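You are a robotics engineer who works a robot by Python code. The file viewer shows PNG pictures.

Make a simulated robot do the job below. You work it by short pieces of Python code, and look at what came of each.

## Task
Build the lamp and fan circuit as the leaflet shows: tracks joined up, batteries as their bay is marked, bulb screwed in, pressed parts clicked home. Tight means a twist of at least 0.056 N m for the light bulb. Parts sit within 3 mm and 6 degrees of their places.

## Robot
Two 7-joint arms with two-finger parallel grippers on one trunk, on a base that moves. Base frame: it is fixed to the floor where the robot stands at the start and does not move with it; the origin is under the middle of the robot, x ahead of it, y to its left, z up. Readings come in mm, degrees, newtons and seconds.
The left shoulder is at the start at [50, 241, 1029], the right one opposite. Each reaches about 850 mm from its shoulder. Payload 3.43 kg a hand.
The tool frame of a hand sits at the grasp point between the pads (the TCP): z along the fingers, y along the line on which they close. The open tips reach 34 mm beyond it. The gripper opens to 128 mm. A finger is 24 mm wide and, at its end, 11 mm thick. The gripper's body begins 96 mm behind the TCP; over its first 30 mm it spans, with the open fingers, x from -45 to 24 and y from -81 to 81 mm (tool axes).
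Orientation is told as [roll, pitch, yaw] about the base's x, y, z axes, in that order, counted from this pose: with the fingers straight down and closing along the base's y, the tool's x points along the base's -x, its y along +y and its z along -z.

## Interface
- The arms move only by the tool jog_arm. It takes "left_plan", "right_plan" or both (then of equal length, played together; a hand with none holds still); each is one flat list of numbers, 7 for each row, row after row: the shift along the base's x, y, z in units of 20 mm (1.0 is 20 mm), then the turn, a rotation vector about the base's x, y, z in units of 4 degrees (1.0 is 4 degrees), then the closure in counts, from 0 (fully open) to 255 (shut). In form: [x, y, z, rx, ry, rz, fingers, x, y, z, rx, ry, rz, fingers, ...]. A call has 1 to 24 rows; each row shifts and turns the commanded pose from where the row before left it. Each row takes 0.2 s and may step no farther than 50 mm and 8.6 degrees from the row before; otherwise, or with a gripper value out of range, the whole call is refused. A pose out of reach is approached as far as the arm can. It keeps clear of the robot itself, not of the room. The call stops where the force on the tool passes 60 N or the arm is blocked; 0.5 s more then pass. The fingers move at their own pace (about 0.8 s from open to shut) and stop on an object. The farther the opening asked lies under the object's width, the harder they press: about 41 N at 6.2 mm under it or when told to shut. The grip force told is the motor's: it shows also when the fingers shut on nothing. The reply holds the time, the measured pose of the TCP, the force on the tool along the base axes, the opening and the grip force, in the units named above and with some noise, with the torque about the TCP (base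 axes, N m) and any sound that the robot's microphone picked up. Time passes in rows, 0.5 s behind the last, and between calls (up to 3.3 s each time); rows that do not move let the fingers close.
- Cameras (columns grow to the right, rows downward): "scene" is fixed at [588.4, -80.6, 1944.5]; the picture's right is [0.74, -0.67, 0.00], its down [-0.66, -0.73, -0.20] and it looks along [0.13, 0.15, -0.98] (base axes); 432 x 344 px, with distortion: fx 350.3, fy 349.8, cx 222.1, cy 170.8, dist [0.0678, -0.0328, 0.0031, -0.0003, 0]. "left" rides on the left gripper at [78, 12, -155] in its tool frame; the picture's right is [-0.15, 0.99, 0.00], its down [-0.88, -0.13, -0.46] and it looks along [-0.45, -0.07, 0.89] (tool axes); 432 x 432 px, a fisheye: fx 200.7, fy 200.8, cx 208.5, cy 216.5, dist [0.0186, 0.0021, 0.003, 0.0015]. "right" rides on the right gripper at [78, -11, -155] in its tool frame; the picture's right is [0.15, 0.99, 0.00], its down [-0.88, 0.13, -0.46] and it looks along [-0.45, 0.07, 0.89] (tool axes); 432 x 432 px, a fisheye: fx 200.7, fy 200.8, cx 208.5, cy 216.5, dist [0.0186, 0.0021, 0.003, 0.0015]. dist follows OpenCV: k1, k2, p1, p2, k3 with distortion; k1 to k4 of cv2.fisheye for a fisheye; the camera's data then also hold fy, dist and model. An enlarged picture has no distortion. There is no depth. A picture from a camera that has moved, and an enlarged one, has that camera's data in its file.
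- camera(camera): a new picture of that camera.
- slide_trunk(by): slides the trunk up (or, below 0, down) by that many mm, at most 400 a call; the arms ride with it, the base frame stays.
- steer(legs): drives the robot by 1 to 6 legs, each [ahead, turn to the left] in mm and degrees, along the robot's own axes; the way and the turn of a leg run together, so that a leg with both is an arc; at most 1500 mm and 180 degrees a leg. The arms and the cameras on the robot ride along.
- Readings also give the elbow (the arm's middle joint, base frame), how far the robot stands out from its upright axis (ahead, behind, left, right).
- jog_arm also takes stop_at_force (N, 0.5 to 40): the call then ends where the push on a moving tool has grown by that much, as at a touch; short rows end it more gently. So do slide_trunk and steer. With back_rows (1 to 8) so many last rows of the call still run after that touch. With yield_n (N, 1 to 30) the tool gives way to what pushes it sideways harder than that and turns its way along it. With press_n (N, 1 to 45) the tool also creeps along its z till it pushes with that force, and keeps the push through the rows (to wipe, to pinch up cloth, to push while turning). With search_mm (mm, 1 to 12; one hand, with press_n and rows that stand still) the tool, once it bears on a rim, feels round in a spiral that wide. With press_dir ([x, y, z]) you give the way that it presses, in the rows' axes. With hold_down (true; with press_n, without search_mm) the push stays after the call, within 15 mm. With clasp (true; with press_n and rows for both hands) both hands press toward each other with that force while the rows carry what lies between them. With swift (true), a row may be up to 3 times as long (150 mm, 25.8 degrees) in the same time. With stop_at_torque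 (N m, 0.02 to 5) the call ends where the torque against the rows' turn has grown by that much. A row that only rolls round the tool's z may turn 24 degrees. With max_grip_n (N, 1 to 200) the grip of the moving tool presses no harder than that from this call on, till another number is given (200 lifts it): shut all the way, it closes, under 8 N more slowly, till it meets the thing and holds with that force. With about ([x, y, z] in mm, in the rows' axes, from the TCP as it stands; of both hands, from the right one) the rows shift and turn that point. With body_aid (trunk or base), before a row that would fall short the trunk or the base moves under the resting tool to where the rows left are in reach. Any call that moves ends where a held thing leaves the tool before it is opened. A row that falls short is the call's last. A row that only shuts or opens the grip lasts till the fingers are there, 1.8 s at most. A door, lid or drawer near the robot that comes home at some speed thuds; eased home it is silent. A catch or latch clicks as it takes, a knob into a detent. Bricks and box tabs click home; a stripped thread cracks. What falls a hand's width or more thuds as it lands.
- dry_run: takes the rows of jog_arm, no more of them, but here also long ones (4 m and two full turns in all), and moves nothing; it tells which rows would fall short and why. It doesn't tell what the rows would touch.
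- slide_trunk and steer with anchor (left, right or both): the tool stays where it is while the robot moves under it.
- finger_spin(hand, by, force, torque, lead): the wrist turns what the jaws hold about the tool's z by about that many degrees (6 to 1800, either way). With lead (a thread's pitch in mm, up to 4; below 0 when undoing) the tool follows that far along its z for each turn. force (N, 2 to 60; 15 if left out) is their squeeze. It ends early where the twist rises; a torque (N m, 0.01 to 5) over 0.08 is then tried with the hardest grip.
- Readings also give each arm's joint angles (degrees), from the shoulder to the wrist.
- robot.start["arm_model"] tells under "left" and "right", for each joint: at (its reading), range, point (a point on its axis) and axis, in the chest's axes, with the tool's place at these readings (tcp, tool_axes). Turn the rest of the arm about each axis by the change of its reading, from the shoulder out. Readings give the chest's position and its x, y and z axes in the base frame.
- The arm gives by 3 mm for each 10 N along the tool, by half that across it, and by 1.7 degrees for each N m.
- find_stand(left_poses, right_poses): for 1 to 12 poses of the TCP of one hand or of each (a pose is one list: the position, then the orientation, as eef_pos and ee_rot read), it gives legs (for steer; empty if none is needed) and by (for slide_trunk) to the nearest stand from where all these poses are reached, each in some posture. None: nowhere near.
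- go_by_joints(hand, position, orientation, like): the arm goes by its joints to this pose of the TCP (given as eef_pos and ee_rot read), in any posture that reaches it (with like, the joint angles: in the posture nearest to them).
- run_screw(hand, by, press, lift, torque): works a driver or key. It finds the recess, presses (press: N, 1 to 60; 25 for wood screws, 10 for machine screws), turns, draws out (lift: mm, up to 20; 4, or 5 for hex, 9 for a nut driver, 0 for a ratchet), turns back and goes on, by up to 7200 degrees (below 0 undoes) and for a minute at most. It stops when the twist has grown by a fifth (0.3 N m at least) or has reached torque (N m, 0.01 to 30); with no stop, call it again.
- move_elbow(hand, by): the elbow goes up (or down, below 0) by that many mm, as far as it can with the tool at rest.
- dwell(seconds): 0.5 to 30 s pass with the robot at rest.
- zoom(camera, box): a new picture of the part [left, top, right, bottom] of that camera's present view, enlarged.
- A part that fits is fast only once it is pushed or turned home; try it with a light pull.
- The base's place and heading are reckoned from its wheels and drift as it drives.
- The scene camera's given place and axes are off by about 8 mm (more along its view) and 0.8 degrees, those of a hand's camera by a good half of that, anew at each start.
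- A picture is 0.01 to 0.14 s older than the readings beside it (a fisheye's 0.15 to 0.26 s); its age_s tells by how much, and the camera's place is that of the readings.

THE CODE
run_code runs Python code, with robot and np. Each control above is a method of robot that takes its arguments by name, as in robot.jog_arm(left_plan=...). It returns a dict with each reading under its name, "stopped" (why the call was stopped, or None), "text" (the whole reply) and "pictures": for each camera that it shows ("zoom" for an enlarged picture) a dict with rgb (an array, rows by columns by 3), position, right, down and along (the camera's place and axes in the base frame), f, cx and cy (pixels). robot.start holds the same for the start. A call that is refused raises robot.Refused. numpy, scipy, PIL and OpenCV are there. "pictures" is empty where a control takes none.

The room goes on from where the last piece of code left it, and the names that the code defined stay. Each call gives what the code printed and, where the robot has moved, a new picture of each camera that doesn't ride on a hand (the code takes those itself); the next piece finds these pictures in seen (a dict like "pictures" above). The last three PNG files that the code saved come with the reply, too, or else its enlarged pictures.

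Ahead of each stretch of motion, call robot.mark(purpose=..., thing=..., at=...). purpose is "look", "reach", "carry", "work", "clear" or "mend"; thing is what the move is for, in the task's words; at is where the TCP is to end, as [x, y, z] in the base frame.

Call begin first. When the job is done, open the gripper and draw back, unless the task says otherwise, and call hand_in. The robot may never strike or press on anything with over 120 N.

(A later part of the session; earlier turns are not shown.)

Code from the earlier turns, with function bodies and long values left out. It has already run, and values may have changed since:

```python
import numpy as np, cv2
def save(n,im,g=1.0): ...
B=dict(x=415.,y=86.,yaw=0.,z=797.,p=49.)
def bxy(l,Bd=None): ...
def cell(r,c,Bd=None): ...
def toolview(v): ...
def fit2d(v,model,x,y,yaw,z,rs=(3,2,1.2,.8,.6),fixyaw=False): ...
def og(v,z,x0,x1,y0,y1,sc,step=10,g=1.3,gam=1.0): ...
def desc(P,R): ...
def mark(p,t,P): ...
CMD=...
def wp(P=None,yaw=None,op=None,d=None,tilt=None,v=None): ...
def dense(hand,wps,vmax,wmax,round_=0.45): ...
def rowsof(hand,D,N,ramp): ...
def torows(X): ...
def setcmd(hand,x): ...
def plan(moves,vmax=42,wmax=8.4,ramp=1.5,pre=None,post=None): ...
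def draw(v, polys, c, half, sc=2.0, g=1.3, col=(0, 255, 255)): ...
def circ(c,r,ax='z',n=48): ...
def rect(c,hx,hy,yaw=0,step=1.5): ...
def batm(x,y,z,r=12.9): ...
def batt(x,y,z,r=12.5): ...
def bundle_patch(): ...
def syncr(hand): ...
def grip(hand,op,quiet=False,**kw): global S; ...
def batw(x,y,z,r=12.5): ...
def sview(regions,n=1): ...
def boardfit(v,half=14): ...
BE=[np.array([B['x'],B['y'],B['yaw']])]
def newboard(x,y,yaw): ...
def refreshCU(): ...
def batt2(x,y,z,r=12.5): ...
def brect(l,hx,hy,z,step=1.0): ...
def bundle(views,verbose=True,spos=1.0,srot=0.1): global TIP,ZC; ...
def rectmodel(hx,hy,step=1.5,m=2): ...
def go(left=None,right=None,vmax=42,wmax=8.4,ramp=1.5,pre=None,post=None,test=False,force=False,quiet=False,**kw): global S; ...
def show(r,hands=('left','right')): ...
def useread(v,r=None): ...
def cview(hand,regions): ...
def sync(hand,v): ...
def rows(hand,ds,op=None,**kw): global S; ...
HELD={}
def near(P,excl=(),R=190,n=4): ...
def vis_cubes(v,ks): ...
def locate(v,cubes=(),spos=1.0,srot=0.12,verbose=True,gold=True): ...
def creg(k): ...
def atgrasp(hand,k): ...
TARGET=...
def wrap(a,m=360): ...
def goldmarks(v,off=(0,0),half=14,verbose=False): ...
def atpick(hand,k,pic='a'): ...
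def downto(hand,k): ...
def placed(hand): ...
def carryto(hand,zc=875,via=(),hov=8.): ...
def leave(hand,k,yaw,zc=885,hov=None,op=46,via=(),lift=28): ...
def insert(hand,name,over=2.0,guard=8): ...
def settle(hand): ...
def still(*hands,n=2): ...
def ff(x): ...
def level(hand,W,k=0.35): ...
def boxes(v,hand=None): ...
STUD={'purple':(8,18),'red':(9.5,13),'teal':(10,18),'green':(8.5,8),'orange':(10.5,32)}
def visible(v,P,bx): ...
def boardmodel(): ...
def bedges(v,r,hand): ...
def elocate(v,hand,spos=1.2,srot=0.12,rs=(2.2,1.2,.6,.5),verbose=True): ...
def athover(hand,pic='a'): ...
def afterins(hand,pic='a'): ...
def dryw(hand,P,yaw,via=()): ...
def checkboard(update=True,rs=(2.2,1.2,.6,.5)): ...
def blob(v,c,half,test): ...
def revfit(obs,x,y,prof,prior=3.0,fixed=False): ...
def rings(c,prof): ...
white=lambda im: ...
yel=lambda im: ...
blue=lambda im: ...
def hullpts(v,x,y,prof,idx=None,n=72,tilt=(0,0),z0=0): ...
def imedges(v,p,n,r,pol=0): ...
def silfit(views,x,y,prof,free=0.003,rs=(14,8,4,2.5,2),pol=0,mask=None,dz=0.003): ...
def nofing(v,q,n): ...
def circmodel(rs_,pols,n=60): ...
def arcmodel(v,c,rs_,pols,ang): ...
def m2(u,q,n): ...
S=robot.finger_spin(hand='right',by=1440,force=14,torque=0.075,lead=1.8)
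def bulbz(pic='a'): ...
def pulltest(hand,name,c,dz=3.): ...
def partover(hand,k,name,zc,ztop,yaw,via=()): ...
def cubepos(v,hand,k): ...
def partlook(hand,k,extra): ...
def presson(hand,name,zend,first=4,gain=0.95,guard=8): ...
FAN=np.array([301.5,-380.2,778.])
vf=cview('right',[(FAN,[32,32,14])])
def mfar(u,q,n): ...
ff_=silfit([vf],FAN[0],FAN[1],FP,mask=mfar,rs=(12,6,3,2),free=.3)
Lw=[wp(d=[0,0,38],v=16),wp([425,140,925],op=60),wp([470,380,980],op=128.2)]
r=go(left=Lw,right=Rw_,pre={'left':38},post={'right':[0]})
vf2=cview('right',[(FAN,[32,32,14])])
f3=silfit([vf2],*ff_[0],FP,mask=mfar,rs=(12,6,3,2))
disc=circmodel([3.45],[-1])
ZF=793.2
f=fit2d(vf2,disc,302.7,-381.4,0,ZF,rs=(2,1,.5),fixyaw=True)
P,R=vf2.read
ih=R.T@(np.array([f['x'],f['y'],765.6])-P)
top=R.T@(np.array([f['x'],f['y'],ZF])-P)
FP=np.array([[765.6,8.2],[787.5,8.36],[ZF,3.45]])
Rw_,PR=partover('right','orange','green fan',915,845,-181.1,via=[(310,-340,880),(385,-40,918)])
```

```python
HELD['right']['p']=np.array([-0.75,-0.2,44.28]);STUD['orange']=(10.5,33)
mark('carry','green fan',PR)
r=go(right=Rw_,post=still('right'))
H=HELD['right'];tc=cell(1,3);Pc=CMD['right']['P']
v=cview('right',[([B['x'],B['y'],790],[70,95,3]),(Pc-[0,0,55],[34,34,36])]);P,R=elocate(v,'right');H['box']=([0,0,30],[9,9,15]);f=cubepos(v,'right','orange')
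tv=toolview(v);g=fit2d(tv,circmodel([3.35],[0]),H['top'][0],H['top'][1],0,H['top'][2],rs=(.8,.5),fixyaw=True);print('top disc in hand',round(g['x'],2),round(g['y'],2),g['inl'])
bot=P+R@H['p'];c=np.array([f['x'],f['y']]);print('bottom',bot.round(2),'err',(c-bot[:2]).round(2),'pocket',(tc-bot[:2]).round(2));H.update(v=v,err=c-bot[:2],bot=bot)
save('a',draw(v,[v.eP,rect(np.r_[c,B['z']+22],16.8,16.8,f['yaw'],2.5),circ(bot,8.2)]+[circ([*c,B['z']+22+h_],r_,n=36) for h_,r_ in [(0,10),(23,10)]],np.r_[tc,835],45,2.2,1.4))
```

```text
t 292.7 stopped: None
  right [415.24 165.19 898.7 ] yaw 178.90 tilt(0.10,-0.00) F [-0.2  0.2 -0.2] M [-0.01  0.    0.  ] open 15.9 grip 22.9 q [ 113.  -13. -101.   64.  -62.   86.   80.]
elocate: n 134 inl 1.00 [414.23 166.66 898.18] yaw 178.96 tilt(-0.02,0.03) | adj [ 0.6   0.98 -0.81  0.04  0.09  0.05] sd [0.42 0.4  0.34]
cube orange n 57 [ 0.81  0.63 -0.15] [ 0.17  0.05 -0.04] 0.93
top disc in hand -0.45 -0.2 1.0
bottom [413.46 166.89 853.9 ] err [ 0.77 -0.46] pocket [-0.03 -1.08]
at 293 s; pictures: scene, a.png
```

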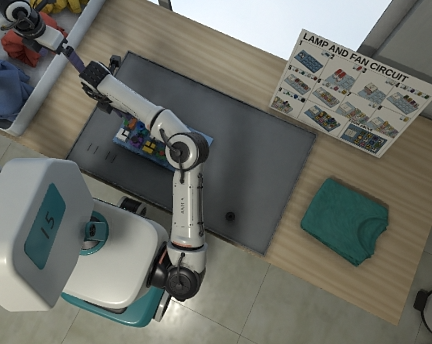

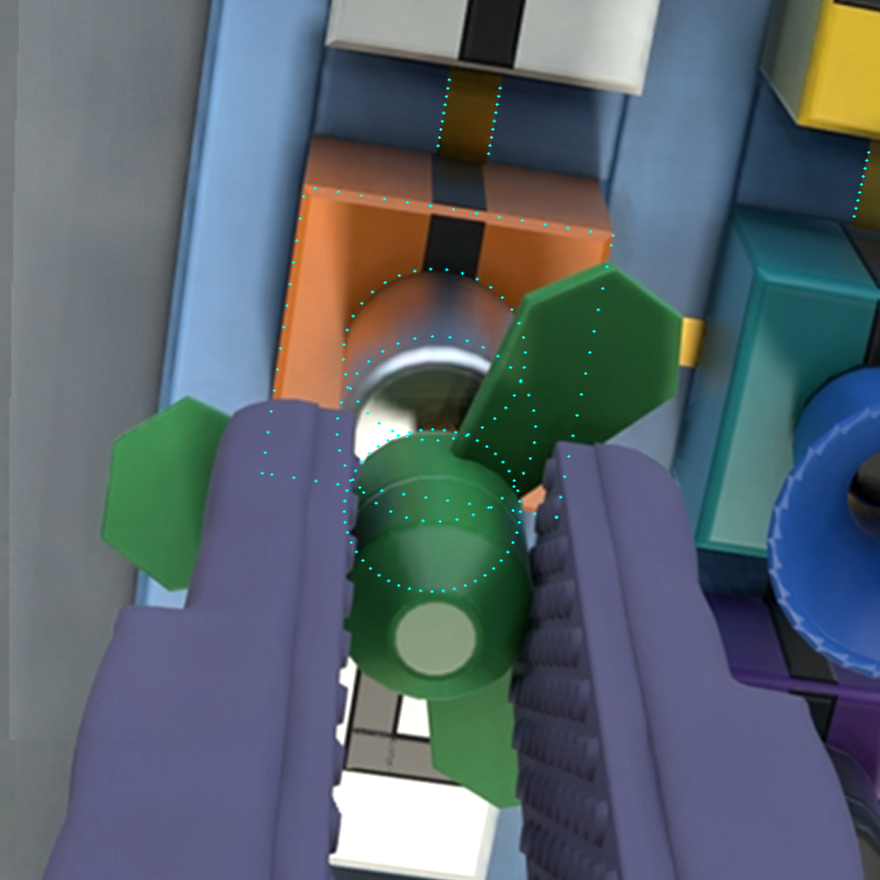

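```python
H['err']=np.array([0.7,-0.45])
r=presson('right','green fan',833.5)
```

```text
t 294.8 stopped: stopped in row 7 (right hand): the force on the tool changed by as much as was asked; the commanded pose now lies on the row's line, as far along as the tool got
  right [415.72 165.32 881.2 ] yaw 178.80 tilt(0.10,-0.10) F [0.8 0.6 0.4] M [-0.01 -0.02  0.03] open 15.9 grip 23.4 q [ 112.  -13. -102.   65.  -64.   84.   80.]
   heard : snap
part bottom now about 836.4
at 295 s; pictures: scene
```

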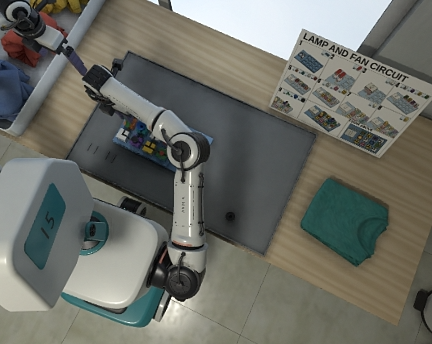

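```python
r=pulltest('right','green fan',cell(1,3))
```

```text
t 295.6 stopped: None
  right [414.17 165.74 883.9 ] yaw 178.80 tilt(0.10,-0.10) F [-0.2  0.2 -0.7] M [ 0.03 -0.    0.  ] open 15.9 grip 23.6 q [ 112.  -13. -102.   65.  -63.   84.   80.]
at 296 s; pictures: scene, a.png
```

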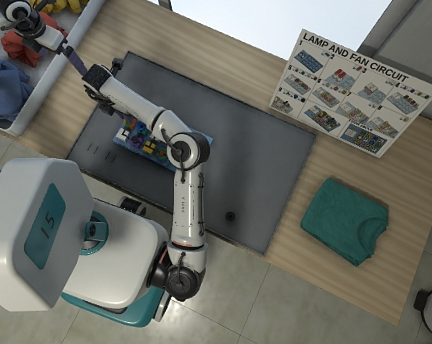

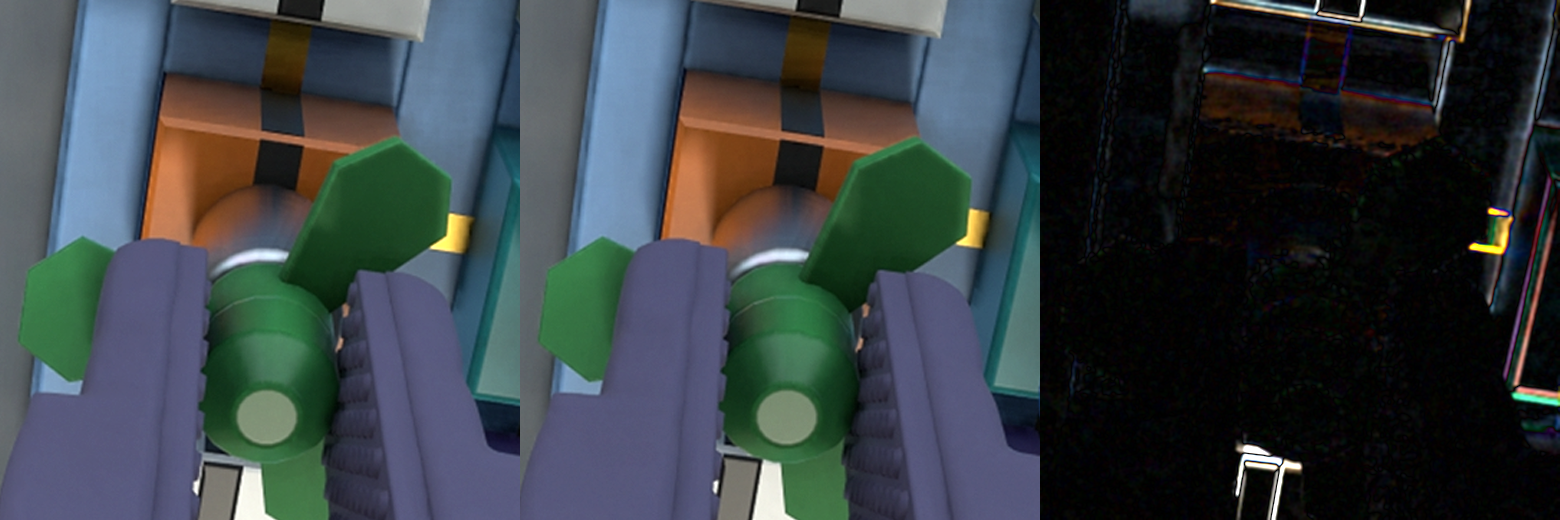

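```python
mark('work','green fan',CMD['right']['P']-[0,0,3.8]);r=rows('right',[[0,0,-1.9],[0,0,-1.9]]);HELD['right']={};STUD['orange']=(31,53)
PR=np.array([430,-230,985.]);mark('clear','green fan',PR)
r=go(right=[wp(d=[0,0,36],v=16),wp([415,140,945],op=50),wp(PR,op=128.2,yaw=-150)],pre={'right':27},post=still('right',n=1))
checkboard()
VF=sview([([412,40,810],[90,160,40])],n=2)
im=VF.ortho(B['z']+22,320,505,-125,215,4.5);im=np.rot90(im,2)
save('a',im,1.35)
vr=cview('right',[([412,40,810],[80,150,35])]);vl=cview('left',[([412,40,810],[80,150,35])])
save('b',np.hstack([draw(vr,[],[412,50,810],150,2.0,1.25),draw(vl,[],[412,70,810],150,2.0,1.25)]))
```

```text
t 296.2 stopped: None
  right [414.56 164.6  881.4 ] yaw 178.80 tilt(0.10,-0.10) F [-0.  -0.5  1.7] M [-0.04  0.02  0.01] open 15.9 grip 23.2 q [ 112.  -13. -102.   65.  -64.   84.   80.]
t 300.3 stopped: None
  right [ 431.45 -231.43  986.1 ] yaw -150.20 tilt(0.31,0.06) F [-0.  -1.4 -0.9] M [0.   0.05 0.01] open 127.6 grip 0.0 q [123.  55. -96. 105. -66. 104.  27.]
board [411.33  90.81  -1.49] n 180 inl 0.94 was [411.43  90.84  -1.53]
at 300 s; pictures: scene, a.png, b.png
```

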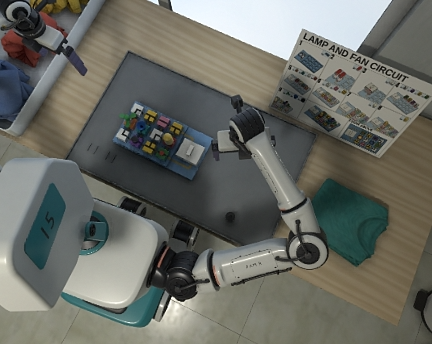

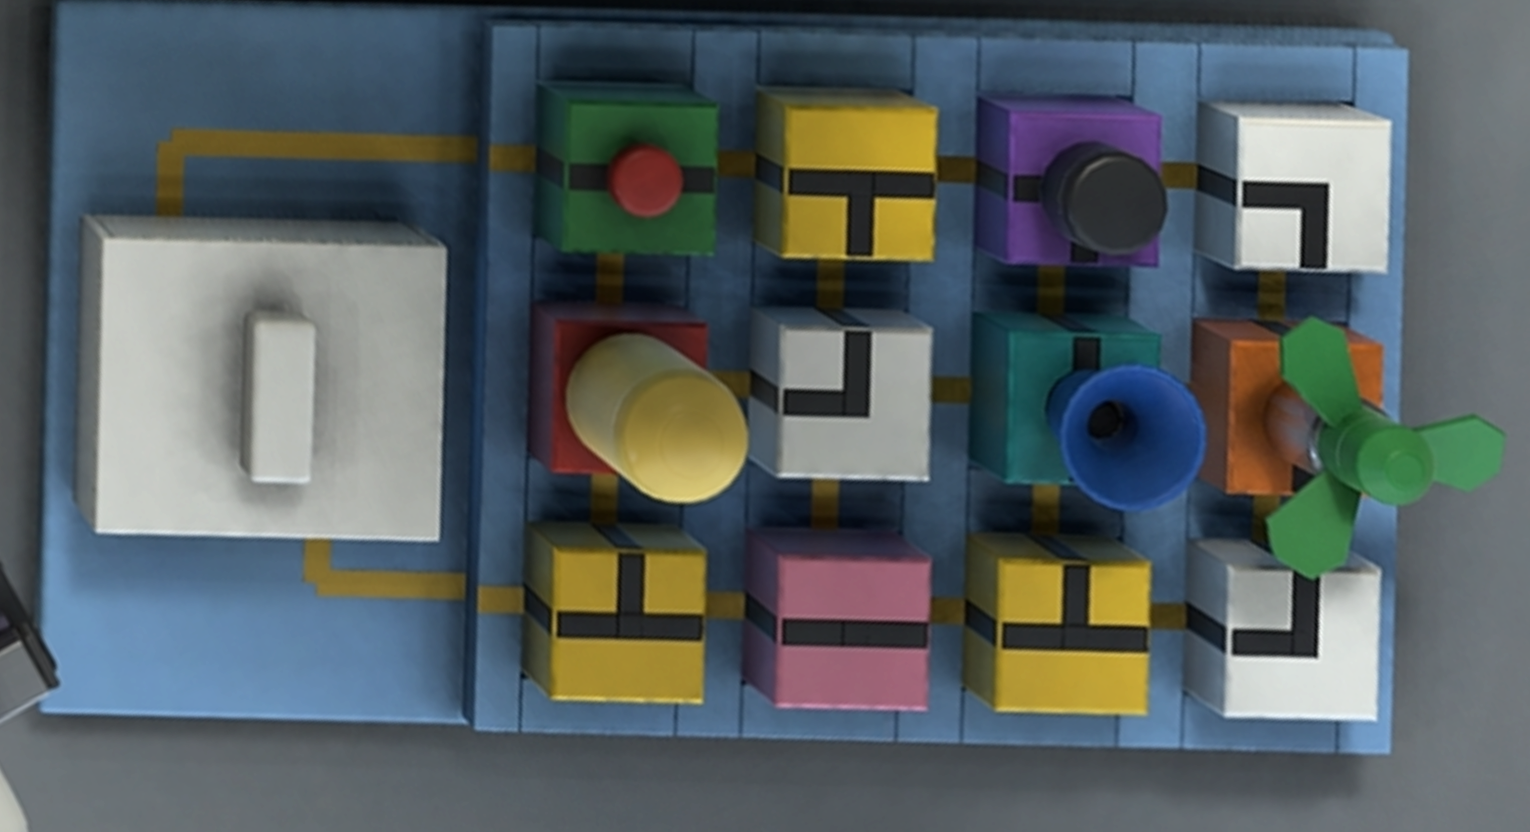

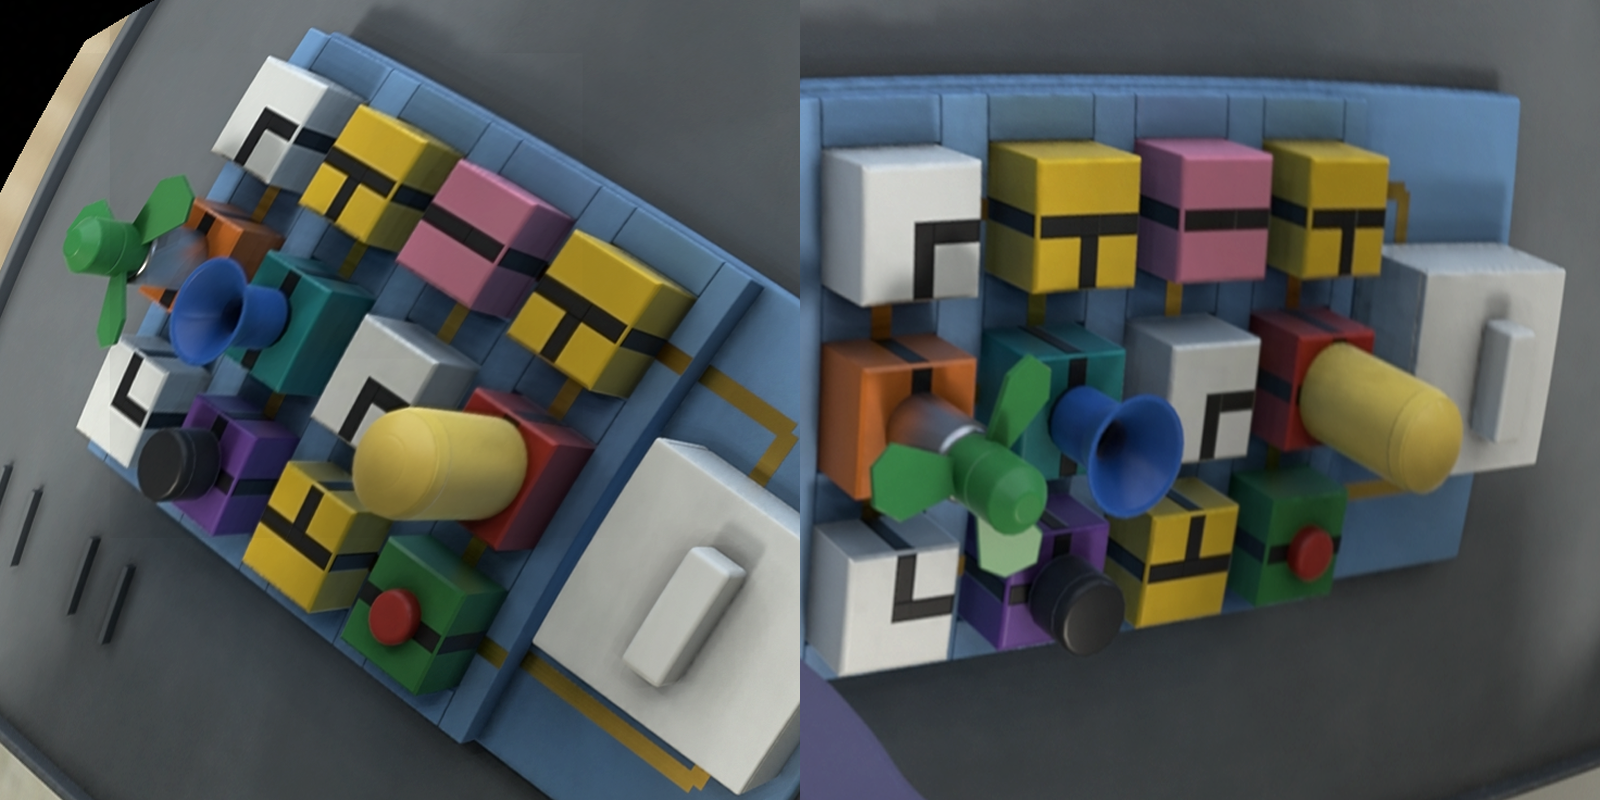

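```python
elocate(vr,'right');elocate(vl,'left')
for nm,u,hd in (('scene',VF,None),('right',vr,'right'),('left',vl,'left')):
    print('--',nm)
    for k in TARGET:
        try: cubepos(u,hd,k)
        except Exception as e: print(k,'not seen')
c=bxy([0,-155]);f=fit2d(VF,rectmodel(32.5,38),c[0],c[1],B['yaw'],B['z']-12+31.9);print('lid',np.round([f['x']-c[0],f['y']-c[1],f['yaw']-B['yaw']],2),f['inl'])
print('board moved in all',BE[0].round(1),BE[-1].round(1),S['left_opening'],S['right_opening'])
now=robot.camera(camera='scene')['pictures']['scene']['rgb'];save('a',cv2.resize(np.hstack([robot.start['pictures']['scene']['rgb'],now]),None,fx=1.6,fy=1.6))
```

```text
elocate: n 26 inl 1.00 [ 429.9  -233.8   985.96] yaw -150.10 tilt(0.21,-0.06) | adj [-0.03 -1.31 -0.16 -0.06  0.01 -0.01] sd [1.2  0.75 0.98]
elocate: n 47 inl 1.00 [469.69 380.61 979.02] yaw 178.76 tilt(-0.04,0.01) | adj [-0.   -0.2   0.06 -0.02  0.    0.  ] sd [1.2  0.68 0.94]
-- scene
cube green n 110 [0.43 0.42 0.11] [-0.    0.04  0.07] 0.75
cube Y2 n 210 [ 0.28 -0.66  0.1 ] [0.1  0.02 0.04] 0.9
cube purple n 74 [ 0.35 -0.8   0.16] [0.07 0.05 0.02] 0.91
cube W1 n 160 [0.33 0.21 0.3 ] [-0.03 -0.03  0.03] 0.86
cube red n 30 [-0.91  0.24  0.25] [0.] 0.8
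cube W3 n 160 [-0.73 -0.45  0.12] [0.01 0.01 0.12] 0.81
teal not seen
orange not seen
cube Y3 n 210 [-0.05  0.56  0.2 ] [0.04 0.04 0.13] 0.9
cube pink n 188 [0.28 0.54 0.17] [0.03 0.06 0.11] 0.85
cube Y1 n 210 [-0.13 -0.53  0.02] [0.03 0.04 0.11] 0.86
cube W2 n 100 [-0.11  0.55  0.26] [-0.03 -0.02  0.05] 0.84
-- right
cube green n 100 [ 0.8  -0.41  0.78] [-0.44  0.05 -0.07] 0.58
cube Y2 n 164 [ 1.08 -0.05 -0.1 ] [-0.29 -0.03  0.06] 0.7
purple not seen
W1 not seen
cube red n 26 [-1.05 -1.11 -0.05] [-0.04] 0.69
cube W3 n 13 [ 1.55  0.64 -5.49] [-0.01  0.   -0.01] 0.77
teal not seen
orange not seen
cube Y3 n 210 [ 0.19 -0.18  0.11] [ 0.06 -0.03  0.  ] 0.62
pink not seen
Y1 not seen
W2 not seen
-- left
cube green n 77 [1.57 1.78 0.04] [ 0.07 -0.04 -0.33] 0.74
cube Y2 n 210 [ 1.38 -0.56  0.15] [-0.21 -0.13 -0.06] 0.85
cube purple n 5 [ 0.9  -0.15 -1.95] [-0.] 1.0
cube W1 n 3 [ 1.82  0.51 -1.63] [0.] 1.0
cube red n 24 [-0.27  1.11  0.3 ] [-0.01 -0.  ] 0.83
cube W3 n 145 [ 0.3  -0.31  0.41] [-0.26 -0.16 -0.07] 0.86
teal not seen
orange not seen
cube Y3 n 202 [1.13 0.81 0.19] [ 0.   -0.26 -0.1 ] 0.85
cube pink n 188 [1.39 0.87 0.28] [-0.04 -0.13 -0.1 ] 0.81
cube Y1 n 210 [ 0.88 -0.34  0.17] [-0.12 -0.07  0.05] 0.84
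cube W2 n 160 [0.8  0.86 0.37] [-0.17 -0.1  -0.05] 0.73
lid [ 0.05 -0.04  0.11] 0.99
board moved in all [412.7  87.3  -0.4] [411.4  90.8  -1.5] 128.1 127.6
at 300 s; pictures: a.png
```

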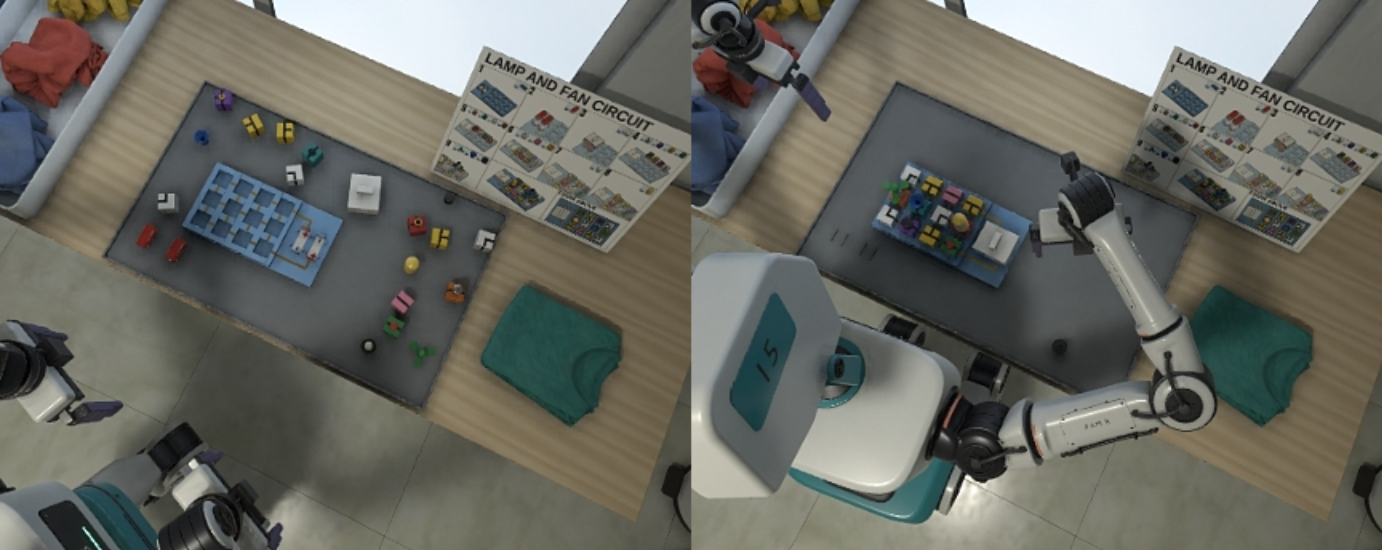

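Request:
hand_in()

```text
Handed in.
```

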